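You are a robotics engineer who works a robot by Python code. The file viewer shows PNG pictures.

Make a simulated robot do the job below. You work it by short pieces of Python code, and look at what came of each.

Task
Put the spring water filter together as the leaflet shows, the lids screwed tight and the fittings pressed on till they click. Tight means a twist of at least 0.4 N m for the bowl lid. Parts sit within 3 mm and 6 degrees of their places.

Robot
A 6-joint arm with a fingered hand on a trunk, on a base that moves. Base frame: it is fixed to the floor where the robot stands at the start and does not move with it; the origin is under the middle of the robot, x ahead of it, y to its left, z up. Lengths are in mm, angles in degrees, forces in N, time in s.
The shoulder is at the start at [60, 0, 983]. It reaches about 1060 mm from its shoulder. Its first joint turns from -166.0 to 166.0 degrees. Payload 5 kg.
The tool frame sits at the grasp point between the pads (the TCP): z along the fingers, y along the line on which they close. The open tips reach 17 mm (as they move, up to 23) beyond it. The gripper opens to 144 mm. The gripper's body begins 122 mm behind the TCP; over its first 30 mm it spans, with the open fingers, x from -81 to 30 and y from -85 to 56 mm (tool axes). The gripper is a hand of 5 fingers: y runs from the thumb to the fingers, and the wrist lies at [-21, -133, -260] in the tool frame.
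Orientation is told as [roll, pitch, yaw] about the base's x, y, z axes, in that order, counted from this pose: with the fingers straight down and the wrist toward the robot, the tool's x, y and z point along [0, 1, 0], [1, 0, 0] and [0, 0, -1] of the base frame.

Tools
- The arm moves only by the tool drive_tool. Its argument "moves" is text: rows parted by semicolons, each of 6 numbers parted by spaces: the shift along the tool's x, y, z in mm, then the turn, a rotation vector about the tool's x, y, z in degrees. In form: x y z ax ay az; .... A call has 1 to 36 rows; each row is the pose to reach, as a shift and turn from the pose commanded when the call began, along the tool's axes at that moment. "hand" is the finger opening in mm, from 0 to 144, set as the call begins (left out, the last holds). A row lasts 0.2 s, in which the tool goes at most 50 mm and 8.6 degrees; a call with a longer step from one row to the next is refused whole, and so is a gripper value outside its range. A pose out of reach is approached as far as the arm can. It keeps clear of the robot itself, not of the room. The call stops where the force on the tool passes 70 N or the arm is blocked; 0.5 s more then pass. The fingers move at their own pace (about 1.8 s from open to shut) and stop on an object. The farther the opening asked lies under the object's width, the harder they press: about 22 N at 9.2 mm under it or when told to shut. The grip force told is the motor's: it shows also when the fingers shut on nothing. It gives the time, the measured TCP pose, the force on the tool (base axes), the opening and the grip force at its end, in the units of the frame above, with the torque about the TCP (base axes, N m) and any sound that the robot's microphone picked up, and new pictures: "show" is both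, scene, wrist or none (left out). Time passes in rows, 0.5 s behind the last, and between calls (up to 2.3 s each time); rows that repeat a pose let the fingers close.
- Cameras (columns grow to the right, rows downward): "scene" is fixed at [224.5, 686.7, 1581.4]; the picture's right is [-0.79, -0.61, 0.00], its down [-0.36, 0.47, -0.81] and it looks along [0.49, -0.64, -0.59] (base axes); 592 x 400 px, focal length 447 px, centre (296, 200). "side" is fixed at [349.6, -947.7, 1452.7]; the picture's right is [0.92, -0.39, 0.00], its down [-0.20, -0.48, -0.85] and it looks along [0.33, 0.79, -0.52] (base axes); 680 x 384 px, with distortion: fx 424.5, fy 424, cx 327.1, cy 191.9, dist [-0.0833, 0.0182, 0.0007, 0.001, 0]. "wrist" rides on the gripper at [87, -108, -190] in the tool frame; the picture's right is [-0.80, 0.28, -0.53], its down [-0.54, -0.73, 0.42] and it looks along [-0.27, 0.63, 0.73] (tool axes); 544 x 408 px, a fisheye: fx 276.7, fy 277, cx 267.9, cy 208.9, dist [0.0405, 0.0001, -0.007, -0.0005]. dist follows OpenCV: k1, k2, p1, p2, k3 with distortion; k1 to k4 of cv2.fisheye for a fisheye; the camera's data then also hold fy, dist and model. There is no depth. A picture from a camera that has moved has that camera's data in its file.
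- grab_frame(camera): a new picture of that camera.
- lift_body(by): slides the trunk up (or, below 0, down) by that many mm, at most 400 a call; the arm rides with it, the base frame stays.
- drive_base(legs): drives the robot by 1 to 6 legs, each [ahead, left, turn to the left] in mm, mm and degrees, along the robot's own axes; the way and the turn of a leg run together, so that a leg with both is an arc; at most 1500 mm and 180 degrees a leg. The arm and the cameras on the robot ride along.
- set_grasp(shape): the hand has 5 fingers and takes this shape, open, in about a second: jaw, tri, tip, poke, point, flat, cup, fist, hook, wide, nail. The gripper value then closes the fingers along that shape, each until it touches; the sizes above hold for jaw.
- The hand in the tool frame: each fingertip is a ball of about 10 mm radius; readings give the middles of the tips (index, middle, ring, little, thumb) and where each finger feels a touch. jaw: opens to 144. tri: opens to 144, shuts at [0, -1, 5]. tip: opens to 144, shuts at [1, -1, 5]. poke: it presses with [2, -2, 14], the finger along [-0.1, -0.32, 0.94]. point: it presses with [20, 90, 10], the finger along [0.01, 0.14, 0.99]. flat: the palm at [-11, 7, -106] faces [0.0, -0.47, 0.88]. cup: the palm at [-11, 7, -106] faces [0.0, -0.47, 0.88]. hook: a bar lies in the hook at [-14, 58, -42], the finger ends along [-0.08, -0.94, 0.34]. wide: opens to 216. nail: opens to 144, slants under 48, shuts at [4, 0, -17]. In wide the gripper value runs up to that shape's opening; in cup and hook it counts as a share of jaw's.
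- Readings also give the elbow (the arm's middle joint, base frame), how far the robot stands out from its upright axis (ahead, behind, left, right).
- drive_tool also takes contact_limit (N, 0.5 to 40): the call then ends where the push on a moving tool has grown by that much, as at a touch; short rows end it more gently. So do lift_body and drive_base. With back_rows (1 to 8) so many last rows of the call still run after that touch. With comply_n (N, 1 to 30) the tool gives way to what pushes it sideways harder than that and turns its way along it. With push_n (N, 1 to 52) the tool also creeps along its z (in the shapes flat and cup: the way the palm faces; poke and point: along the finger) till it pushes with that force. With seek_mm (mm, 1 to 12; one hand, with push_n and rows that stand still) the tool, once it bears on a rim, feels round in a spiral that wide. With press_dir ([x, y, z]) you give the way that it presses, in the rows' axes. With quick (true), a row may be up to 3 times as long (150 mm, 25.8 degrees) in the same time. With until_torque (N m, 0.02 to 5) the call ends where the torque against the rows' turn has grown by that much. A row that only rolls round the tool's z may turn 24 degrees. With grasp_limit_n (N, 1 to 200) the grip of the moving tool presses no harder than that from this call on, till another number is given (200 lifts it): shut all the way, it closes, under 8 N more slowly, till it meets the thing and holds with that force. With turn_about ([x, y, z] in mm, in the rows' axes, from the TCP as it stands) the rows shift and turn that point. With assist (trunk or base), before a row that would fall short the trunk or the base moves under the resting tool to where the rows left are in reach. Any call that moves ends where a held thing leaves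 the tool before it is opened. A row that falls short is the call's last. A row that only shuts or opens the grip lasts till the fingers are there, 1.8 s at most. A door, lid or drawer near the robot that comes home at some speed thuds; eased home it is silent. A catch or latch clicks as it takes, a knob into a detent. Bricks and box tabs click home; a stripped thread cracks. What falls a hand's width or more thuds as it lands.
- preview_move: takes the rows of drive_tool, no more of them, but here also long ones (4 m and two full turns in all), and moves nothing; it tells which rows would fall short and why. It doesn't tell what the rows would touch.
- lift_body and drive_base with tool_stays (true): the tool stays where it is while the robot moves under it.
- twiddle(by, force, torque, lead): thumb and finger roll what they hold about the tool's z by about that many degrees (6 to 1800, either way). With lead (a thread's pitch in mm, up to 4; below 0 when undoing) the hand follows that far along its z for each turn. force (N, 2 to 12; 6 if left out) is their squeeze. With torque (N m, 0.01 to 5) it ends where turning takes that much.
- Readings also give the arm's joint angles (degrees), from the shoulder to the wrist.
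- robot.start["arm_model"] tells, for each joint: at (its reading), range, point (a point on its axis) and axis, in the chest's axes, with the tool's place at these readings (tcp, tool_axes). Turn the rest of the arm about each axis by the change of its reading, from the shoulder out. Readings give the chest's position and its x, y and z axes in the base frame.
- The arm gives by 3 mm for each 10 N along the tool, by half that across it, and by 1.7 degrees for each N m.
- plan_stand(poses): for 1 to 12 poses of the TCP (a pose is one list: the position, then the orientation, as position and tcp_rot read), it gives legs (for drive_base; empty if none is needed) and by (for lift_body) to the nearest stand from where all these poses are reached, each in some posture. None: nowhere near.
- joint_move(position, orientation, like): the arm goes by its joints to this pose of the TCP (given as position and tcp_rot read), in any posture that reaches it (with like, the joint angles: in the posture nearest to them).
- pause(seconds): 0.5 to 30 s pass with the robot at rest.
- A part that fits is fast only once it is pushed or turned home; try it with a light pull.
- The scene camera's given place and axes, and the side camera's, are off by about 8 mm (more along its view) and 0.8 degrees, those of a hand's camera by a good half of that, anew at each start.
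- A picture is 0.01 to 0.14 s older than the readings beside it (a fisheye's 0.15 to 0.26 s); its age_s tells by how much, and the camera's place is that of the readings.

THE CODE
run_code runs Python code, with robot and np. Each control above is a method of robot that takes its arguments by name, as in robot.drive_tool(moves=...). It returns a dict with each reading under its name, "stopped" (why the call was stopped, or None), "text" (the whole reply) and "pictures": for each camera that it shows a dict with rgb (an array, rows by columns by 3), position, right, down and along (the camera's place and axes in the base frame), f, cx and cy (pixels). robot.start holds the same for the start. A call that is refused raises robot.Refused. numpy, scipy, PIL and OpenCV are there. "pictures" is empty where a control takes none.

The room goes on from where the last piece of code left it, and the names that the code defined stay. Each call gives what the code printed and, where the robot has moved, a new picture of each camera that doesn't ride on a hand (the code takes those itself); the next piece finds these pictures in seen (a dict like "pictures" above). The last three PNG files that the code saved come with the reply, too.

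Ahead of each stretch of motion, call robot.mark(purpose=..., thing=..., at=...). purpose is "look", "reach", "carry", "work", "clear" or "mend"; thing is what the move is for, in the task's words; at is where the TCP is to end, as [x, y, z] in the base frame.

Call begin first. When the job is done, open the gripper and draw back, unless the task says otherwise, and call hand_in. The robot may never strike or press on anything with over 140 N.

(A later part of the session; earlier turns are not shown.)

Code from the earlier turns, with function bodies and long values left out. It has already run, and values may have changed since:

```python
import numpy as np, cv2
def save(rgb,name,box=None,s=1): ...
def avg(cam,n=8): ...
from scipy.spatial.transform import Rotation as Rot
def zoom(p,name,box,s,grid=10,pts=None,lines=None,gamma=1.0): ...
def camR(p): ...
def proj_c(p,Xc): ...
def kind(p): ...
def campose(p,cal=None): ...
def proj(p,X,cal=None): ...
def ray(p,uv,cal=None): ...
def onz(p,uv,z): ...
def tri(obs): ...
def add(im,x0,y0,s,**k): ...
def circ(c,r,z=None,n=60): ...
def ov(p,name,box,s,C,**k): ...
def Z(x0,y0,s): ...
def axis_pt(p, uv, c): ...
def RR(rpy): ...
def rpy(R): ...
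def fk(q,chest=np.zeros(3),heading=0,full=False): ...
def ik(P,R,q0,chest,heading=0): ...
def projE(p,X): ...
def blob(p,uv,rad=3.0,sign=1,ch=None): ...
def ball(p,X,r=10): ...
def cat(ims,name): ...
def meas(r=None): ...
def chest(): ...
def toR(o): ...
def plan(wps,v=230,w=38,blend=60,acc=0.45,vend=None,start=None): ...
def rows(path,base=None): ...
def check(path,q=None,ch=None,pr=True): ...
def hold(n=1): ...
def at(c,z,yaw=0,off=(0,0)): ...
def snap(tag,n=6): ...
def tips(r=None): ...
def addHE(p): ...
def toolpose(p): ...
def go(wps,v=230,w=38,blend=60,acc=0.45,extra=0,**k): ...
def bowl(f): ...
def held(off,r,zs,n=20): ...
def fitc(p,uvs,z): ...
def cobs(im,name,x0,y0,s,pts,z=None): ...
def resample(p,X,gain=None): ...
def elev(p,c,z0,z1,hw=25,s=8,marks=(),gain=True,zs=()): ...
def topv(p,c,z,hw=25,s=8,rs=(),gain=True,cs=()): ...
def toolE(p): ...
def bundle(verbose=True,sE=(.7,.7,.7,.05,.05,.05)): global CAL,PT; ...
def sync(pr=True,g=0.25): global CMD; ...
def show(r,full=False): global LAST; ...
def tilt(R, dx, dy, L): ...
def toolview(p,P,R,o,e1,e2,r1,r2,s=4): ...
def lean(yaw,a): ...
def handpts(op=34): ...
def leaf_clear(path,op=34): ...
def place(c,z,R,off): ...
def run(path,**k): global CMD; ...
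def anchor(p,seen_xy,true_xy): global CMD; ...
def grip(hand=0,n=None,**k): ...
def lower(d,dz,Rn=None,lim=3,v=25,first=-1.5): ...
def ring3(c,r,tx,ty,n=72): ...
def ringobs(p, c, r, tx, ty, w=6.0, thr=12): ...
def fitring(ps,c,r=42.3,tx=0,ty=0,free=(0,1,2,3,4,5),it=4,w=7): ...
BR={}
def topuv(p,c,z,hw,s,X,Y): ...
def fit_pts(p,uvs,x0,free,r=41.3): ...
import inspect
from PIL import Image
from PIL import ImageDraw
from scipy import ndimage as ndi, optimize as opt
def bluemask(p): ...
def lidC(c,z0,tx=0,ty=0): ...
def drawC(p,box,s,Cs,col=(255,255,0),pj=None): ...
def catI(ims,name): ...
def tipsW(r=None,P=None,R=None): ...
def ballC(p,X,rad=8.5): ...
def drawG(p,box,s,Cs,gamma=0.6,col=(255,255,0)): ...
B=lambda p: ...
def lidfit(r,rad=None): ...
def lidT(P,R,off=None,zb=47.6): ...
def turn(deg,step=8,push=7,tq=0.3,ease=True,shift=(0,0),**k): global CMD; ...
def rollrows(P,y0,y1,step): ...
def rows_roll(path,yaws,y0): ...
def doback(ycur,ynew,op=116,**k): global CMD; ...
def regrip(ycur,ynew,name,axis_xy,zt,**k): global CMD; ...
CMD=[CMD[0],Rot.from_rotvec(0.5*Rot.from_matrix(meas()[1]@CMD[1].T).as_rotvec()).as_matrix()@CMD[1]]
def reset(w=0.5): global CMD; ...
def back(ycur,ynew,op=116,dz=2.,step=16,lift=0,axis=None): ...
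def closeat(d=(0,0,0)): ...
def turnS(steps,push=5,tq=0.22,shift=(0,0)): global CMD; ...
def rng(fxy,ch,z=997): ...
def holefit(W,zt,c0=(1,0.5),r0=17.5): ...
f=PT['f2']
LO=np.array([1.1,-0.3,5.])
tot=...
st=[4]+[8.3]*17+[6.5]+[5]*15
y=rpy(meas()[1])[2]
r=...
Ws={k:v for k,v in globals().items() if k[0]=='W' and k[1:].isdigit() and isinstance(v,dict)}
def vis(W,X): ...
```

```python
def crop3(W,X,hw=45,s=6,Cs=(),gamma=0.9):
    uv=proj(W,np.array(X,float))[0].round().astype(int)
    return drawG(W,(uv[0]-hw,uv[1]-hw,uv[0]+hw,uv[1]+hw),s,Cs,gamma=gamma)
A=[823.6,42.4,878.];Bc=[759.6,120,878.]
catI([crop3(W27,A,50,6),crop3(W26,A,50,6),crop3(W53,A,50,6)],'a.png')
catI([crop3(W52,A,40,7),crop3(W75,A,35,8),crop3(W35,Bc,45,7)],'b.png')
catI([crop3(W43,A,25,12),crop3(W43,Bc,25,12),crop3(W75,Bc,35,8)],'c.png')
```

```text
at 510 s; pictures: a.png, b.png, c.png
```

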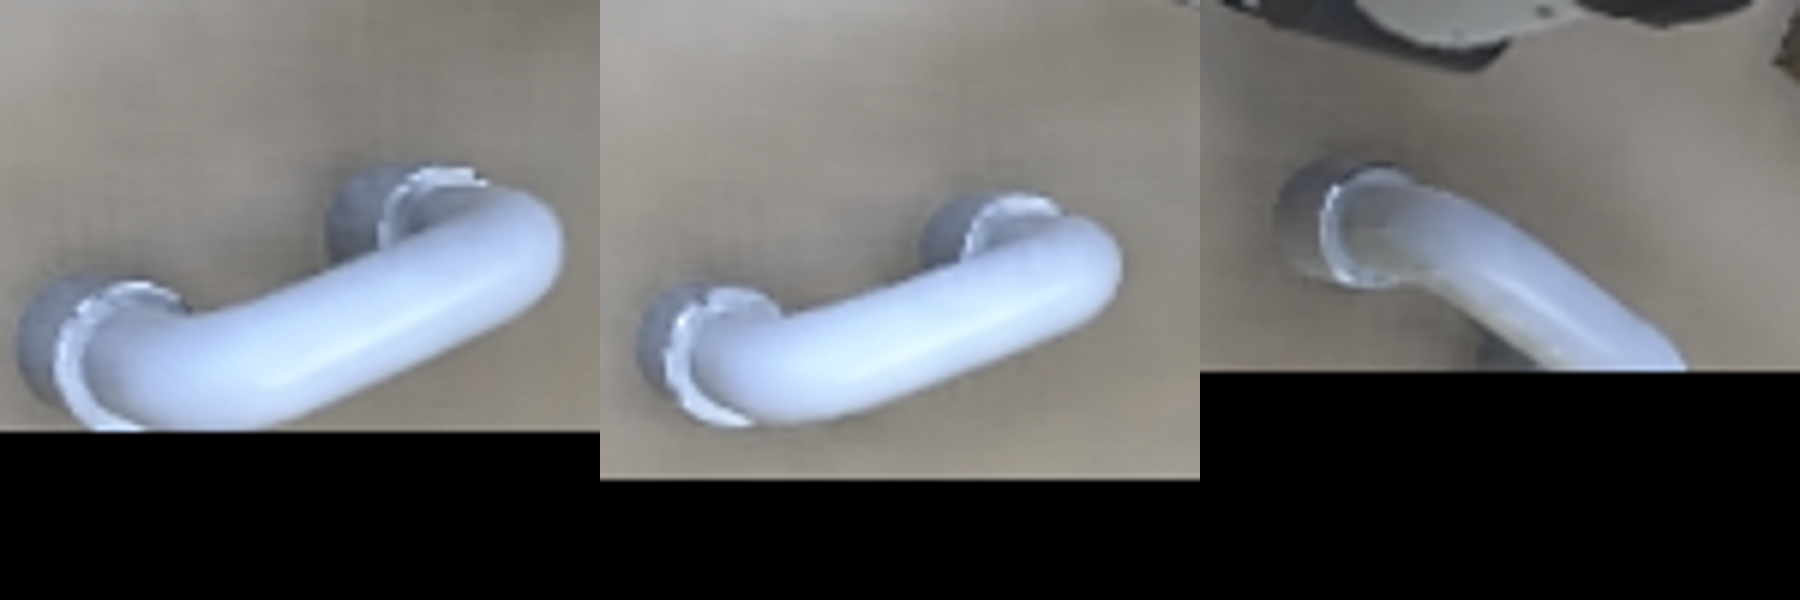

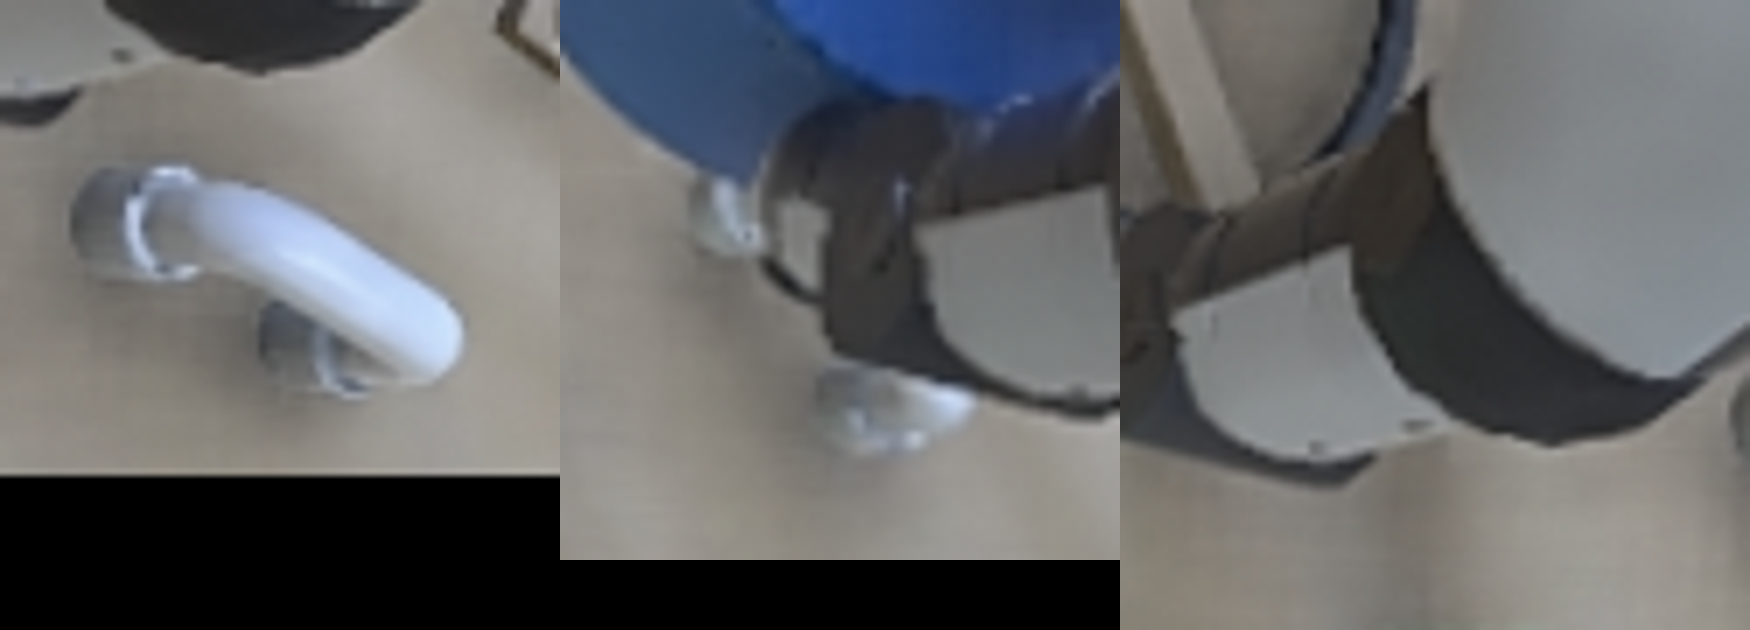

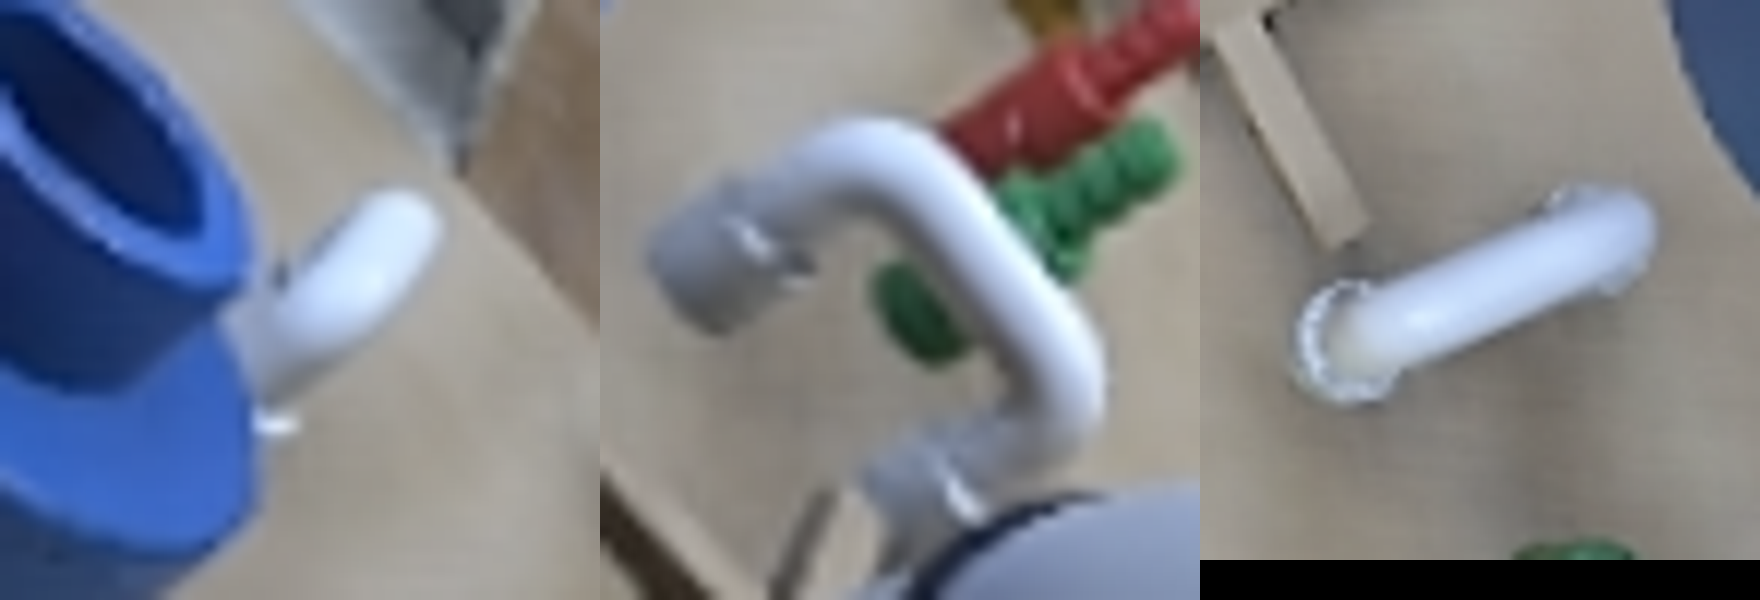

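```python
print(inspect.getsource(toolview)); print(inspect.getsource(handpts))
for k in sorted(Ws,key=lambda s:int(s[1:])):
    W=Ws[k]; r=W.get('read')
    if r and 'D'+k[1:] in globals(): print(k,r['position'],r['tcp_rot'],r['opening'],r.get('shape'),r['fingertips'][2:4])
```

```text
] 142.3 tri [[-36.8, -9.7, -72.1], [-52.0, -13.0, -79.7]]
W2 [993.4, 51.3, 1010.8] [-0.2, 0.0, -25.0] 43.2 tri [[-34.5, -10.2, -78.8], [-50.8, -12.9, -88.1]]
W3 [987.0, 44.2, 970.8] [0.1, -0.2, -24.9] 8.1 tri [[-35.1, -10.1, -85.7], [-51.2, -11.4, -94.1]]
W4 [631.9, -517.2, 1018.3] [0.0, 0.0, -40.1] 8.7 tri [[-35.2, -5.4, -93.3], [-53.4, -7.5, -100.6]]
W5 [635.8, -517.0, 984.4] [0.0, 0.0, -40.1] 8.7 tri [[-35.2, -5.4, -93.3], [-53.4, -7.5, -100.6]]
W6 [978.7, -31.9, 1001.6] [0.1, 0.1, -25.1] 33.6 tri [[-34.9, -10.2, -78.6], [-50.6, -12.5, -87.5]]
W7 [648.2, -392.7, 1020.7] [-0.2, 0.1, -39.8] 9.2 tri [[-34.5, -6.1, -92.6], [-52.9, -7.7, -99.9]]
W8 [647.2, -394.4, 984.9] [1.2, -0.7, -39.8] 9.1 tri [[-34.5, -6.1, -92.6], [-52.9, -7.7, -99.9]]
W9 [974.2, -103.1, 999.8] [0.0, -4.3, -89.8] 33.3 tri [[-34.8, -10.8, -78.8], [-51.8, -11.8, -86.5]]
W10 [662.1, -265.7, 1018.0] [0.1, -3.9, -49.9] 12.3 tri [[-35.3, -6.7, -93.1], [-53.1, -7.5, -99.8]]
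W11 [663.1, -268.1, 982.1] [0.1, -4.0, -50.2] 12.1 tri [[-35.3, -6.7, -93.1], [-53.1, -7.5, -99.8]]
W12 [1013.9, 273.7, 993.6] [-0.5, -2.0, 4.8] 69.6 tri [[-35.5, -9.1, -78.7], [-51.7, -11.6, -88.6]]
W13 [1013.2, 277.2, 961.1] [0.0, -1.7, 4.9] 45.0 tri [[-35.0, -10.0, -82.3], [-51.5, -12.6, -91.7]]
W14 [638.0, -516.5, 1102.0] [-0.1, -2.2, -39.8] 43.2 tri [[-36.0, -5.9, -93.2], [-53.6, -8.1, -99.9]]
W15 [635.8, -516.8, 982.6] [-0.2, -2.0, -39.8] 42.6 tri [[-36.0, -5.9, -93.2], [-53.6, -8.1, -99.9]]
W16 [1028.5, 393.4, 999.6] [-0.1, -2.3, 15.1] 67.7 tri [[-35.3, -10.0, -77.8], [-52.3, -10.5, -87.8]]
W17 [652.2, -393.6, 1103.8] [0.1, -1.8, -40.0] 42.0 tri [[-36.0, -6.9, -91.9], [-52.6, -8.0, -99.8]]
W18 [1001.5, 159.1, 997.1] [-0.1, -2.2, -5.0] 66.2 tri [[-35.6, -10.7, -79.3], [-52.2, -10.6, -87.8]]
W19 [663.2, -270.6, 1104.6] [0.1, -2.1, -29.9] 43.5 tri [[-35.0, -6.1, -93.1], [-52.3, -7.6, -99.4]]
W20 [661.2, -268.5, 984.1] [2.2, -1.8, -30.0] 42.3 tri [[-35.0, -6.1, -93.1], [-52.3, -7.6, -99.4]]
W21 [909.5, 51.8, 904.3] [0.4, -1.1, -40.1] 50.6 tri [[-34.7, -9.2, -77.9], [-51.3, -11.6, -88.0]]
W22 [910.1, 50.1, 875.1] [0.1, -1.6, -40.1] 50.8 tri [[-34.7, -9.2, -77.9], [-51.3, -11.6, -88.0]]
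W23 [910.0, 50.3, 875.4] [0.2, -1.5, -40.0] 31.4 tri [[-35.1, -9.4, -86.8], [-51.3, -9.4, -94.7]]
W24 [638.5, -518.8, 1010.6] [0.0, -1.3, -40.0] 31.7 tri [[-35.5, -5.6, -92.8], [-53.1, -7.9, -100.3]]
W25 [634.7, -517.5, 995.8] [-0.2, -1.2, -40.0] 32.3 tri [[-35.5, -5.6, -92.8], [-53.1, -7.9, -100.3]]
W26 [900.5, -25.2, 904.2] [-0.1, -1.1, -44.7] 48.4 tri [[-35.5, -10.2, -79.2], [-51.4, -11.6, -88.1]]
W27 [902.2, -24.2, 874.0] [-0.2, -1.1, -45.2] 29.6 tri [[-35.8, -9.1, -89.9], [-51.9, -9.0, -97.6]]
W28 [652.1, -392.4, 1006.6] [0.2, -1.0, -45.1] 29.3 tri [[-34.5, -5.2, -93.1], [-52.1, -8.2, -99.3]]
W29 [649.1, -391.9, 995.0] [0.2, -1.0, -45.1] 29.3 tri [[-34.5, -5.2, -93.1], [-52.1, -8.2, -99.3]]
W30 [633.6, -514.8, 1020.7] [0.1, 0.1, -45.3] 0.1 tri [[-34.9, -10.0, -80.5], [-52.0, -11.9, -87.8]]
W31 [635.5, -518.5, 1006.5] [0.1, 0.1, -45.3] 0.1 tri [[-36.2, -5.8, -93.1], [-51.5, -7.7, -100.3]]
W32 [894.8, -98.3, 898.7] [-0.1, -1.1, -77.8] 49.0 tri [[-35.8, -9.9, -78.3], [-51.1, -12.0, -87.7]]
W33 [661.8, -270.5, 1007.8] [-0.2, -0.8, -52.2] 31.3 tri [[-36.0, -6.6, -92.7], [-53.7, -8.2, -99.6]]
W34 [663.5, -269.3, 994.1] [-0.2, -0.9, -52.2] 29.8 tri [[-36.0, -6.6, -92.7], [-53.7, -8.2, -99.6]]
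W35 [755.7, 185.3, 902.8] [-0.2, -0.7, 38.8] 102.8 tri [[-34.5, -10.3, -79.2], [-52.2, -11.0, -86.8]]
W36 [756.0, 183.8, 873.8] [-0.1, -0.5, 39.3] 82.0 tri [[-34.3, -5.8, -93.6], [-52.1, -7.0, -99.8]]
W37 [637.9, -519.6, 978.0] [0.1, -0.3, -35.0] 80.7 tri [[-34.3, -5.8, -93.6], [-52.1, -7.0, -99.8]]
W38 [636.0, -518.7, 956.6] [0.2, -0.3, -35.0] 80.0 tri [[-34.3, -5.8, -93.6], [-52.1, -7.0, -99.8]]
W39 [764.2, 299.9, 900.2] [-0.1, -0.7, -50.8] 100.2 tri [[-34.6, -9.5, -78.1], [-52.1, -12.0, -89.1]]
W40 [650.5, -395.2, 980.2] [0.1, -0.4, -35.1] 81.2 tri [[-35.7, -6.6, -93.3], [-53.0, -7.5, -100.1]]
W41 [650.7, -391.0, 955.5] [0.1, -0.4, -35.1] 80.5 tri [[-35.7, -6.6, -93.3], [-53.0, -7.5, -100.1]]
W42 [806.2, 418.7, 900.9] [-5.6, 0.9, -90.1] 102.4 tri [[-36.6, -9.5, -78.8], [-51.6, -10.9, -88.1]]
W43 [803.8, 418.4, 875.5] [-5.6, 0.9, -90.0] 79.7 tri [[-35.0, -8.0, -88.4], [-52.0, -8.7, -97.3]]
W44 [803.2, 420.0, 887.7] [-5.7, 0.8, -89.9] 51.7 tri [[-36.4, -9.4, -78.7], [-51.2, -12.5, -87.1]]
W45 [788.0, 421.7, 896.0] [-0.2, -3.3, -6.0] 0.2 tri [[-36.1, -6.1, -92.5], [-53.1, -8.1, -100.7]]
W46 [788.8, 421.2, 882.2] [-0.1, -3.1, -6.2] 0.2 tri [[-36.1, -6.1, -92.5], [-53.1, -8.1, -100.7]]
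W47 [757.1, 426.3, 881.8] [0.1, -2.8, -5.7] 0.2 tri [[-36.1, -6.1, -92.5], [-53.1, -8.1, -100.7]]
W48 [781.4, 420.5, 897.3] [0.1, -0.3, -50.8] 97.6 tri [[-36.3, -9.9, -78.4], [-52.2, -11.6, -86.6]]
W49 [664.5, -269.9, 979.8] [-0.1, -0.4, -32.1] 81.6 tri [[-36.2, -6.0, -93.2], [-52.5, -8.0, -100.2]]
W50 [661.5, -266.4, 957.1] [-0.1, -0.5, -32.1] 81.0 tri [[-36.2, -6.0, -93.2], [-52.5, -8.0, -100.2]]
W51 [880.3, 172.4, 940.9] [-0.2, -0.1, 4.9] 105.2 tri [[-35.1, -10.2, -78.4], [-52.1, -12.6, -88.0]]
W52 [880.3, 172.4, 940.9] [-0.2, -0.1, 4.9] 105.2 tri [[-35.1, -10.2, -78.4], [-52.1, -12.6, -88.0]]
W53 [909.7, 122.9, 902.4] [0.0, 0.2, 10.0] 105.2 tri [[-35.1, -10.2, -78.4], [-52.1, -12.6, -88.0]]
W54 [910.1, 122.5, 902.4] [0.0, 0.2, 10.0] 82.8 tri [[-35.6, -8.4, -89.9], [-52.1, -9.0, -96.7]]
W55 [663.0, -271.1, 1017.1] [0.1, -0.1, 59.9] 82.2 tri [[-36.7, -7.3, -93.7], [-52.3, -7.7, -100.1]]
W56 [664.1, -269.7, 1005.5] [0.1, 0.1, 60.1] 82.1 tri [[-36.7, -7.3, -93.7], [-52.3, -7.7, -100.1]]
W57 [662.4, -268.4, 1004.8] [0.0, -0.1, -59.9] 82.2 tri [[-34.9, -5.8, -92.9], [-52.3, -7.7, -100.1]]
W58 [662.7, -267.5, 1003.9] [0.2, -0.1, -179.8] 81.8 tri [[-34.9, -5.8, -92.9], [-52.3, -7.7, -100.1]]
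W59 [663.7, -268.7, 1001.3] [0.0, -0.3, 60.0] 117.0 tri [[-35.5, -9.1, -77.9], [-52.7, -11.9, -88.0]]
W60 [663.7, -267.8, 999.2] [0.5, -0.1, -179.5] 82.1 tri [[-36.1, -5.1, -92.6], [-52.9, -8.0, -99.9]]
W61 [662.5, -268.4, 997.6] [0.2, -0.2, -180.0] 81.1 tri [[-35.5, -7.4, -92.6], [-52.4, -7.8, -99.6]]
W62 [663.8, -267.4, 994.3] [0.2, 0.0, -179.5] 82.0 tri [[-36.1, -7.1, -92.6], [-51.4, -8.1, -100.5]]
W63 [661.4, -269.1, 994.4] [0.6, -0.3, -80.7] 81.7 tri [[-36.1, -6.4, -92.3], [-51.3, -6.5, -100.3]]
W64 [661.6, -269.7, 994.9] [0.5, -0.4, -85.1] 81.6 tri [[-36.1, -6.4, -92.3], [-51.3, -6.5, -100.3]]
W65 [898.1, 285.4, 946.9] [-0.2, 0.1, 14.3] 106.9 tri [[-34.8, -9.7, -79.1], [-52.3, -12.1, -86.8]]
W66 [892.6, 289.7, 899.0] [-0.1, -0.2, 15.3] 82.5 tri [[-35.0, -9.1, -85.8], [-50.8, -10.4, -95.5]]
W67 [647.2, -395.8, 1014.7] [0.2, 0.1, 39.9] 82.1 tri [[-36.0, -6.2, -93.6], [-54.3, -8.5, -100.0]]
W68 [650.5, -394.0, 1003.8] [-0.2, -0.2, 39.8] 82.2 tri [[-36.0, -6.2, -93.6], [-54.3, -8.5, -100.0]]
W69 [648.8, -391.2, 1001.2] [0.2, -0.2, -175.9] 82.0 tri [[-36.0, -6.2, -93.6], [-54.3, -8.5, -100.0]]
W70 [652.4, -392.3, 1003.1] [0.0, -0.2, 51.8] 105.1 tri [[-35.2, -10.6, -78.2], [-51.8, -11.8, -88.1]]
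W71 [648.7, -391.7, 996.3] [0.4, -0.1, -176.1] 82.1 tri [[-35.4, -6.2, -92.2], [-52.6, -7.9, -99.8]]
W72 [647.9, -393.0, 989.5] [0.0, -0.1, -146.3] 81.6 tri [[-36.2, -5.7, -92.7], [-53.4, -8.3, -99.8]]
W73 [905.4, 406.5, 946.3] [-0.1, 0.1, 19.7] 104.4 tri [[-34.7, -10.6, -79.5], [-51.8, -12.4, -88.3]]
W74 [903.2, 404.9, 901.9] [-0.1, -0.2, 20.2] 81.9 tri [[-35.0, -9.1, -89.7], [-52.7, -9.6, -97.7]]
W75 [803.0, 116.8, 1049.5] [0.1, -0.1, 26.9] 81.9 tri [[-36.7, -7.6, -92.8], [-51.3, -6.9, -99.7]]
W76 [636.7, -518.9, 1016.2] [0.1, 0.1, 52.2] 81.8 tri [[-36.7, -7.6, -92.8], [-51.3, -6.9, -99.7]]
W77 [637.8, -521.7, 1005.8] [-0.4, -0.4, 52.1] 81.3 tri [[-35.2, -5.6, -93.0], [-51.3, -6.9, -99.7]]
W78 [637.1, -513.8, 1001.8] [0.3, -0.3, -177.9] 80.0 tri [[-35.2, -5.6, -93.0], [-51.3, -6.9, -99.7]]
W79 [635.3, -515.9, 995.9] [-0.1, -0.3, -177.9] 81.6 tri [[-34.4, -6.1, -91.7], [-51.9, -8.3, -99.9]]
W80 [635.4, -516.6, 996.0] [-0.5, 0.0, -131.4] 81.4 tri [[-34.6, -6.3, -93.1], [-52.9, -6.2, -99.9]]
at 510 s; pictures: none, as the robot has not moved
```

```python
def prof(p,x,s=3.2,yr=(-130,100),zr=(-200,30),gamma=0.7):
    P,R=meas(p['read'])
    y=(np.arange(int((yr[1]-yr[0])*s))+.5)/s+yr[0]; z=(np.arange(int((zr[1]-zr[0])*s))+.5)/s+zr[0]
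    Y,Z=np.meshgrid(y,z); L=np.stack([np.full_like(Y,x),Y,Z],2); X=P+L@R.T
    a=resample(p,X,False).astype(float); im=Image.fromarray((255*(a/255)**gamma).astype(np.uint8)); d=ImageDraw.Draw(im)
    for v in range(-120,101,20):
        for w in range(-200,31,20):
            u,t=(v-yr[0])*s,(w-zr[0])*s; d.line([(u-2,t),(u+2,t)],fill=(255,255,0)); d.line([(u,t-2),(u,t+2)],fill=(255,255,0))
        d.text(((v-yr[0])*s-8,im.height-12),str(v),fill=(255,0,0))
    for w in range(-200,31,20): d.text((2,(w-zr[0])*s-5),str(w),fill=(255,0,0))
    d.text((40,2),'%s x=%d'%(kind(p),x),fill=(255,0,0))
    return im
catI([prof(D4,-12,s=4),prof(D4,-55,s=4)],'a.png')
catI([prof(S10,12,s=4),prof(S7,12,s=4)],'b.png')
catI([prof(D28,-12,s=4),prof(S33,12,s=4)],'c.png')
```

```text
at 510 s; pictures: a.png, b.png, c.png
```

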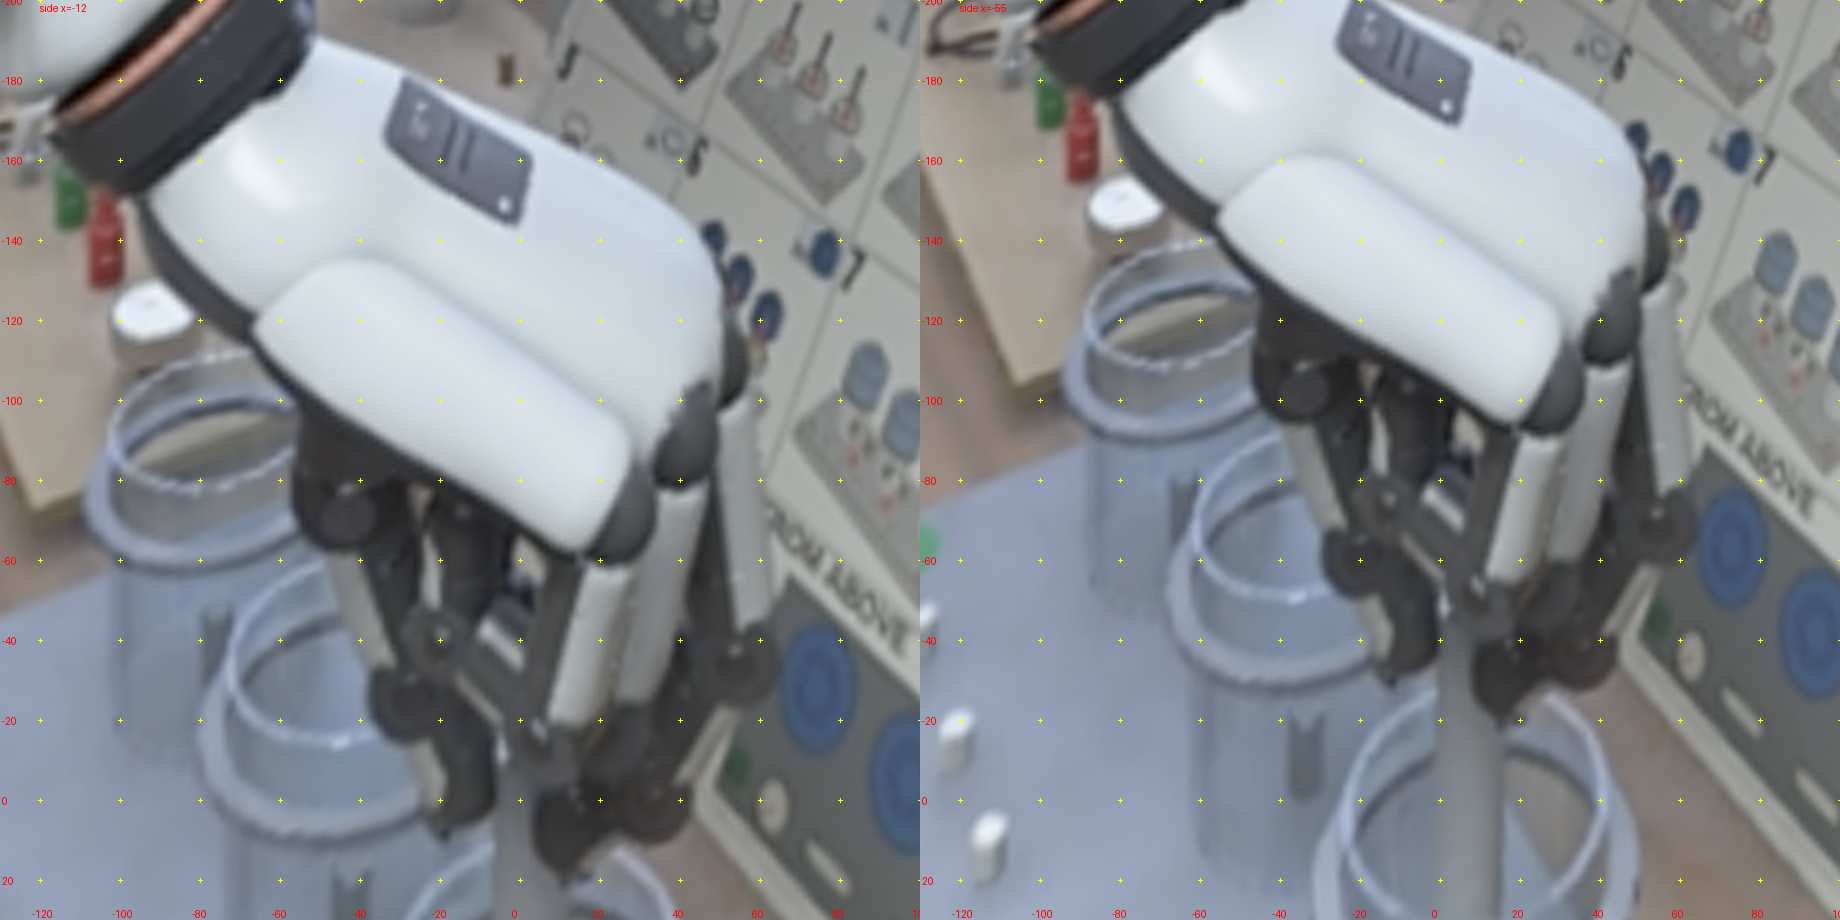

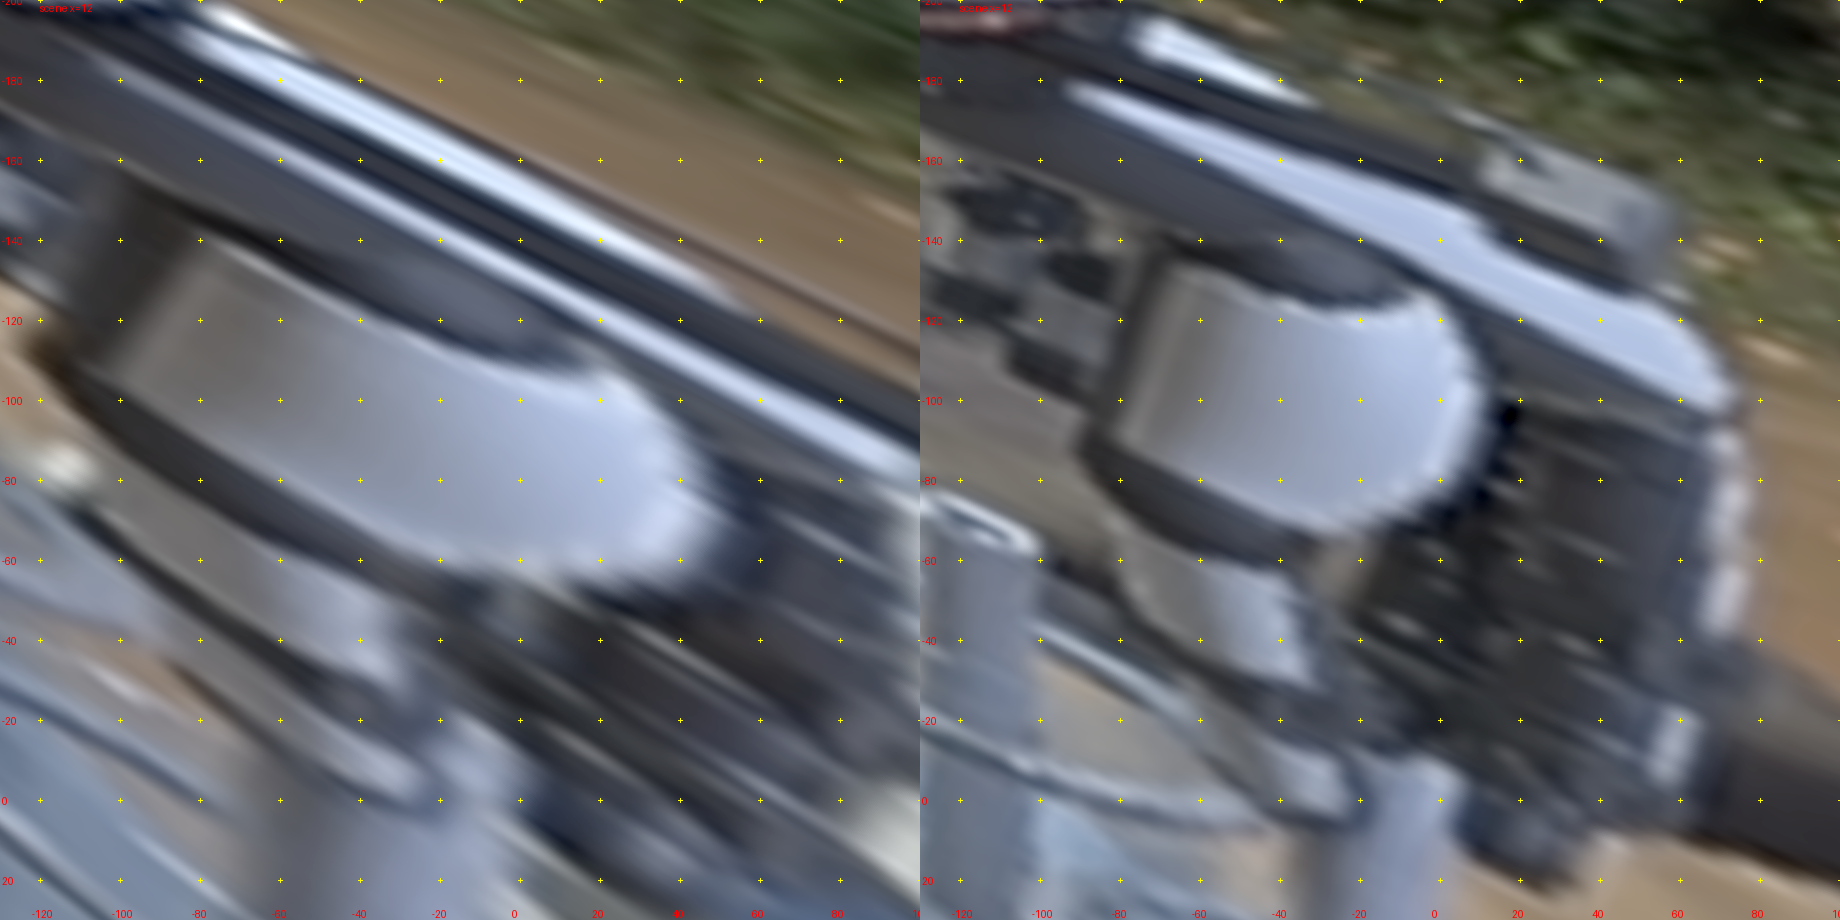

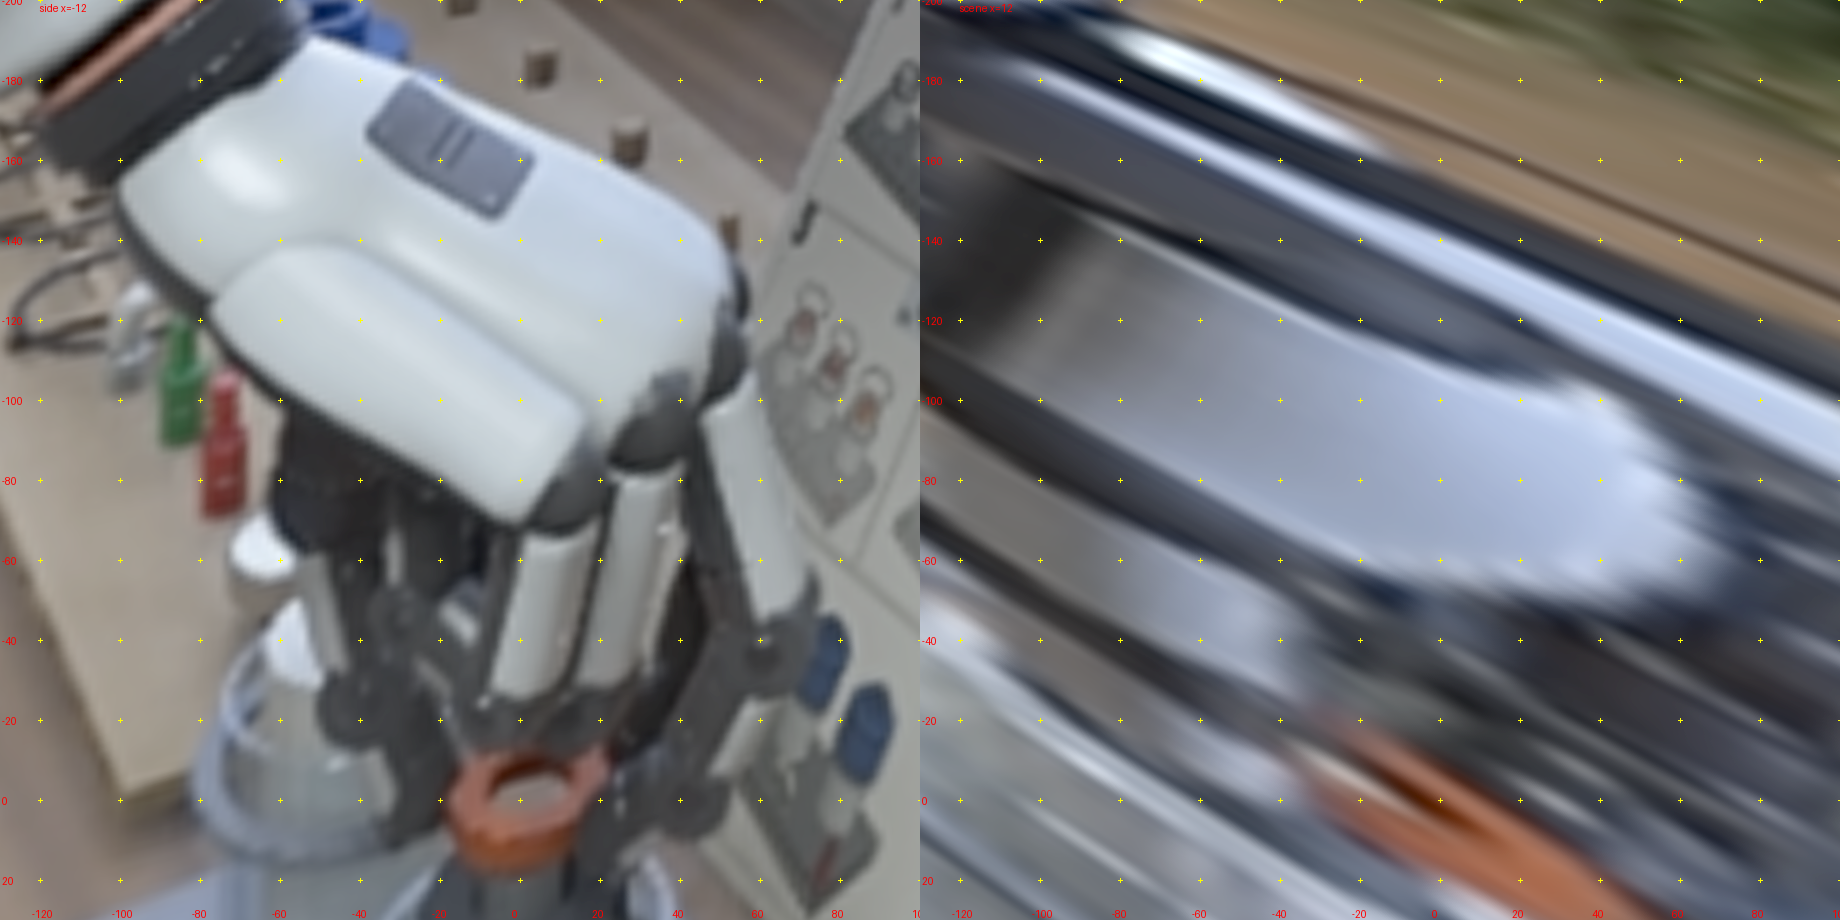

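```python
BP=dict(S=45.,H=35.,Rb=10.,rt=6.,rc=8.3,hc=14.)
def bridge_line(p=None,n=8):
    p=p or BP; S,H,Rb,hc=p['S'],p['H'],p['Rb'],p['hc']
    a=np.linspace(0,np.pi/2,n)
    L=[np.c_[np.full(4,-S/2),np.zeros(4),np.linspace(hc+1,H-Rb,5)[:-1]],np.c_[-S/2+Rb-Rb*np.cos(a),0*a,H-Rb+Rb*np.sin(a)],np.c_[np.linspace(-S/2+Rb,0,7)[1:],np.zeros(6),np.full(6,H)]]
    L=np.vstack(L); return np.vstack([L,(L*[-1,1,1])[-2::-1]])
def cyl_sil(C,c,ax,r,h,top=True):
    """visible outline points and outward directions of a cylinder standing on c"""
    v=c-C; v/=np.linalg.norm(v); n=np.cross(ax,v); n/=np.linalg.norm(n); m=np.cross(n,ax)  # m: away from camera
    P=[];N=[]
    for s in (1,-1):
        for t in np.linspace(0.1,0.9,4): P.append(c+s*r*n+t*h*ax); N.append(s*n)
    for a in np.linspace(0.15,np.pi-0.15,12):
        d=np.cos(a)*n-np.sin(a)*m; P.append(c+r*d); N.append(d)
    return P,N
def bridge_sil(pic,O,Rm,p=None):
    p=p or BP; C=np.array(campose(pic)[0]); L=O+bridge_line(p)@Rm.T; T=np.gradient(L,axis=0); V=L-C
    n=np.cross(T,V); n/=np.linalg.norm(n,axis=1)[:,None]
    P=list(L+p['rt']*n)+list(L-p['rt']*n); N=list(n)+list(-n)
    for s in (1,-1):
        a,b=cyl_sil(C,O+Rm@[s*p['S']/2,0,0],Rm[:,2],p['rc'],p['hc']); P+=a;N+=b
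    P=np.array(P);N=np.array(N)
    # drop points that lie inside the projected tube
    U=(P-C)/np.linalg.norm(P-C,axis=1)[:,None]; Lf=O+bridge_line(p,16)@Rm.T; Lf=np.vstack([Lf,(Lf[1:]+Lf[:-1])/2]); Dd=Lf-C
    dist=np.linalg.norm(np.cross(U[:,None],Dd[None]),axis=2).min(1)
    k=dist>p['rt']-0.35
    return P[k],N[k]
def edgecost(pic,P,N,sig=0.7,mask=None):
    key='_g%.1f'%sig
    if key not in pic: pic[key]=ndi.gaussian_filter(np.log(np.asarray(pic.get('f32',pic['rgb']),float).clip(0)+12),(sig,sig,0))
    G=pic[key]; a=proj(pic,P); b=proj(pic,P+0.5*N); d=b-a
    tang=None; d/=np.linalg.norm(d,axis=1)[:,None]+1e-9
    ok=(a[:,0]>2)&(a[:,0]<G.shape[1]-3)&(a[:,1]>2)&(a[:,1]<G.shape[0]-3)
    if mask is not None: ok&=mask(a)
    a=a[ok];d=d[ok]
    g=lambda u:np.stack([ndi.map_coordinates(G[...,c],[u[:,1],u[:,0]],order=1) for c in range(3)],1)
    e=np.linalg.norm(g(a+0.7*d)-g(a-0.7*d),axis=1)
    return np.sqrt(e).sum()/max(1,ok.sum())
def Rzz(a): return Rot.from_euler('z',a,degrees=True).as_matrix()
def fitA(pics,x0,free_shape=True):
    keys=['H','Rb','rt','rc','hc']
    def unpack(x):
        p=dict(BP)
        if free_shape:
            for i,k in enumerate(keys): p[k]=x[3+i]
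        return np.array([x[0],x[1],854.8]),Rzz(x[2]),p
    def c(x,sig):
        O,Rm,p=unpack(x); return -sum(edgecost(W,*bridge_sil(W,O,Rm,p),sig=sig) for W in pics)
    x=np.array(list(x0)+([BP[k] for k in keys] if free_shape else []))
    for sig in (1.5,0.8):
        x=opt.minimize(c,x,args=(sig,),method='Nelder-Mead',options=dict(initial_simplex=np.vstack([x,x+np.eye(len(x))*(1.0 if sig>1 else .4)]),xatol=0.03,fatol=1e-4,maxfev=900)).x
    return x,unpack(x)
xA,(OA,RA,pA)=fitA([W27,W26,W52,W53],[823.6,42.4,85]); print(xA.round(2))
xB,(OB,RB,pB)=fitA([W43,W44,W75,W42],[759.6,120.2,-11]); print(xB.round(2))
catI([crop3(W,A,hw,s,[bridge_sil(W,OA,RA,pA)[0]]) for W,hw,s in [(W27,50,6),(W26,50,6),(W52,40,7)]],'a.png')
catI([crop3(W,Bc,hw,s,[bridge_sil(W,OB,RB,pB)[0]]) for W,hw,s in [(W43,25,12),(W42,25,12),(W75,35,8)]],'b.png')
```

```text
[822.72  40.76  83.39  38.91   8.75   6.64   8.45  14.8 ]
[756.55 119.84 -13.6   38.37   9.14   5.15   8.36  17.02]
at 510 s; pictures: a.png, b.png
```

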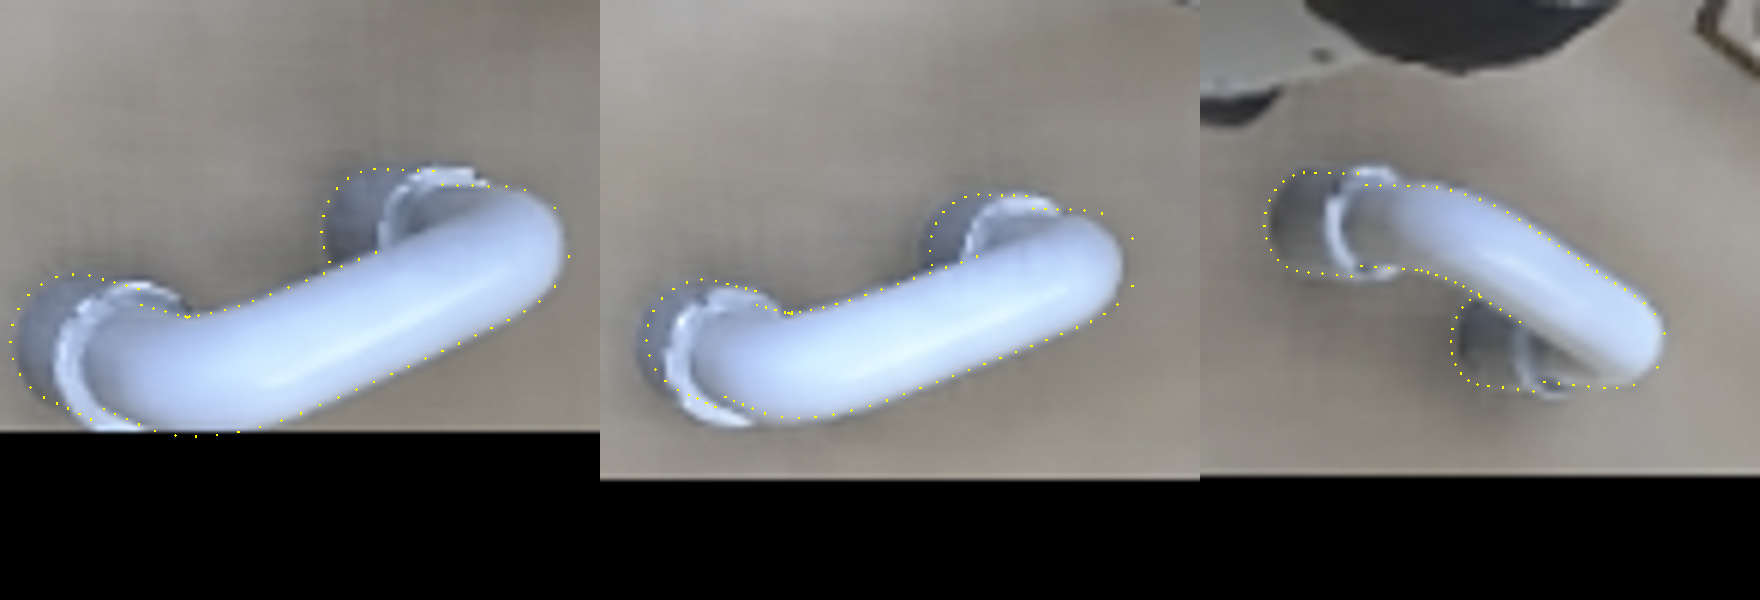

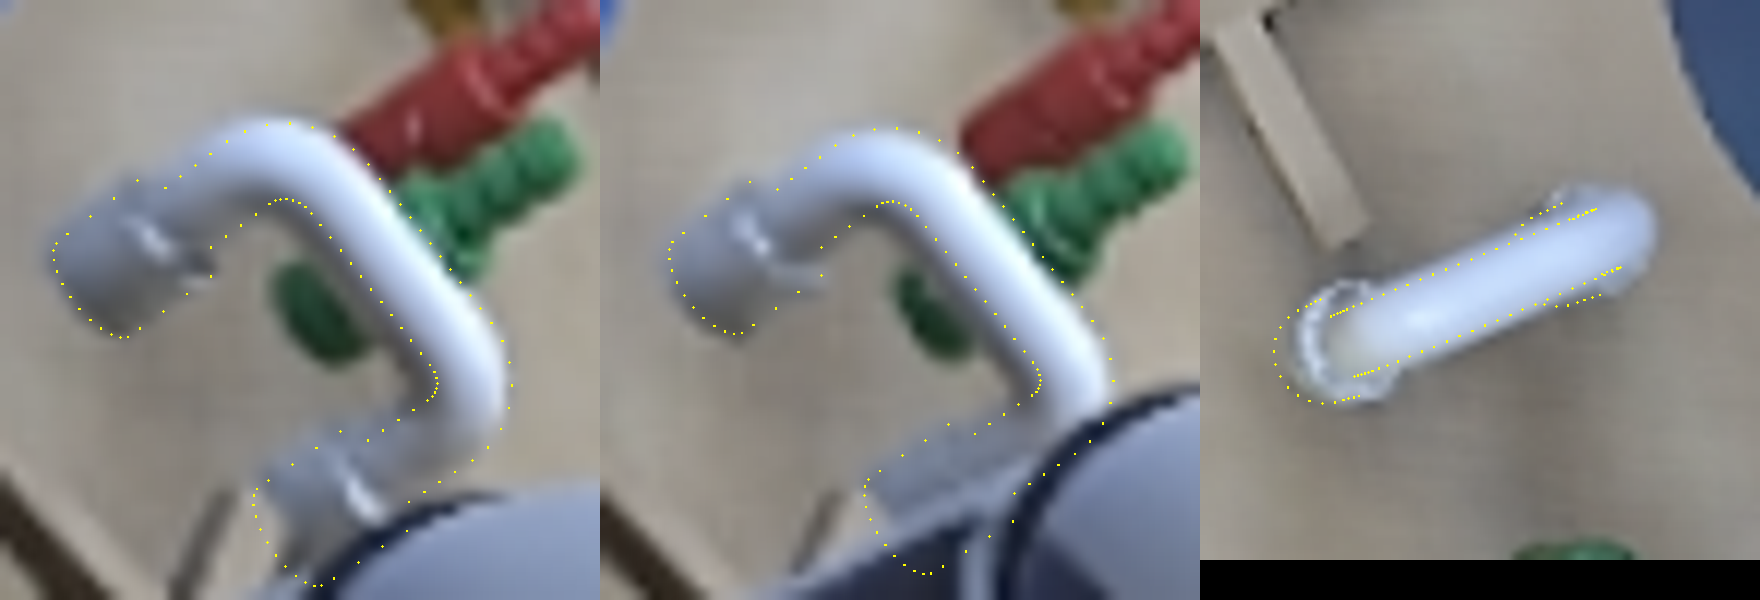

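```python
def bridge_sil(pic,O,Rm,p=None):
    p=p or BP; C=np.array(campose(pic)[0]); L=O+bridge_line(p)@Rm.T; T=np.gradient(L,axis=0); V=L-C
    n=np.cross(T,V); n/=np.linalg.norm(n,axis=1)[:,None]
    P=list(L+p['rt']*n)+list(L-p['rt']*n); N=list(n)+list(-n); nt=len(P)
    for s in (1,-1):
        c=O+Rm@[s*p['S']/2,0,0]
        a,b=cyl_sil(C,c,Rm[:,2],p['rc'],p['hc']); P+=a;N+=b
        for t in np.linspace(0,2*np.pi,20,endpoint=False):
            d=Rm@[np.cos(t),np.sin(t),0]; P.append(c+p['hc']*Rm[:,2]+p['rc']*d); N.append(d)
    P=np.array(P);N=np.array(N)
    U=(P-C)/np.linalg.norm(P-C,axis=1)[:,None]; Lf=O+bridge_line(p,16)@Rm.T; Lf=np.vstack([Lf,(Lf[1:]+Lf[:-1])/2]); Dd=Lf-C
    dist=np.linalg.norm(np.cross(U[:,None],Dd[None]),axis=2)
    infront=(np.linalg.norm(Dd,axis=1)[None]<np.linalg.norm(P-C,axis=1)[:,None]+2)
    infront[:nt]=True
    k=~((dist<p['rt']-0.35)&infront).any(1)
    return P[k],N[k]
BP=dict(S=45.,H=38.5,Rb=10.,rt=6.3,rc=9.,hc=15.)
def nm(c,x,st,args=(),n=400):
    x=np.array(x,float); return opt.minimize(c,x,args=args,method='Nelder-Mead',options=dict(initial_simplex=np.vstack([x,x+np.diag(np.ones(len(x))*st)]),xatol=0.02,fatol=1e-5,maxfev=n)).x
def fitpose(W,x0,p=None,z=854.8,sigs=(1.3,0.7),mask=None):
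    x=np.array(x0,float)
    for sig in sigs: x=nm(lambda x:-edgecost(W,*bridge_sil(W,np.array([x[0],x[1],z]),Rzz(x[2]),p),sig=sig,mask=mask),x,1.0 if sig>1 else 0.4,n=200)
    return x
sets=[(W27,[822.7,40.8,83.4]),(W26,[822.7,40.8,83.4]),(W52,[822.7,40.8,83.4]),(W53,[822.7,40.8,83.4]),(W43,[756.6,119.8,-13]),(W75,[758.5,119.8,-13])]
keys=['H','Rb','rt','rc','hc','S']
for it in range(3):
    sets=[(W,fitpose(W,x)) for W,x in sets]
    def cs(y):
        p=dict(BP); p.update(zip(keys,y)); return -sum(edgecost(W,*bridge_sil(W,np.array([x[0],x[1],854.8]),Rzz(x[2]),p),sig=0.7) for W,x in sets)
    y=nm(cs,[BP[k] for k in keys],0.4,n=250); BP.update(zip(keys,y)); print({k:round(v,2) for k,v in BP.items()})
print([x.round(1).tolist() for W,x in sets])
catI([crop3(W,[x[0],x[1],878],hw,s,[bridge_sil(W,np.array([x[0],x[1],854.8]),Rzz(x[2]))[0]]) for (W,x),hw,s in zip(sets[:3],(50,50,40),(6,6,7))],'a.png')
catI([crop3(W,[x[0],x[1],878],hw,s,[bridge_sil(W,np.array([x[0],x[1],854.8]),Rzz(x[2]))[0]]) for (W,x),hw,s in zip(sets[3:],(50,25,35),(6,12,8))],'b.png')
```

```text
{'S': np.float64(44.74), 'H': np.float64(37.11), 'Rb': np.float64(10.46), 'rt': np.float64(6.79), 'rc': np.float64(9.14), 'hc': np.float64(15.06)}
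{'S': np.float64(44.74), 'H': np.float64(37.11), 'Rb': np.float64(10.46), 'rt': np.float64(6.79), 'rc': np.float64(9.14), 'hc': np.float64(15.06)}
{'S': np.float64(44.69), 'H': np.float64(37.11), 'Rb': np.float64(10.69), 'rt': np.float64(6.83), 'rc': np.float64(9.19), 'hc': np.float64(14.98)}
[[822.1, 39.9, 83.7], [822.5, 42.1, 84.1], [823.5, 39.2, 83.1], [823.2, 40.4, 83.7], [758.0, 122.0, -16.3], [759.7, 119.1, -13.3]]
at 510 s; pictures: a.png, b.png
```

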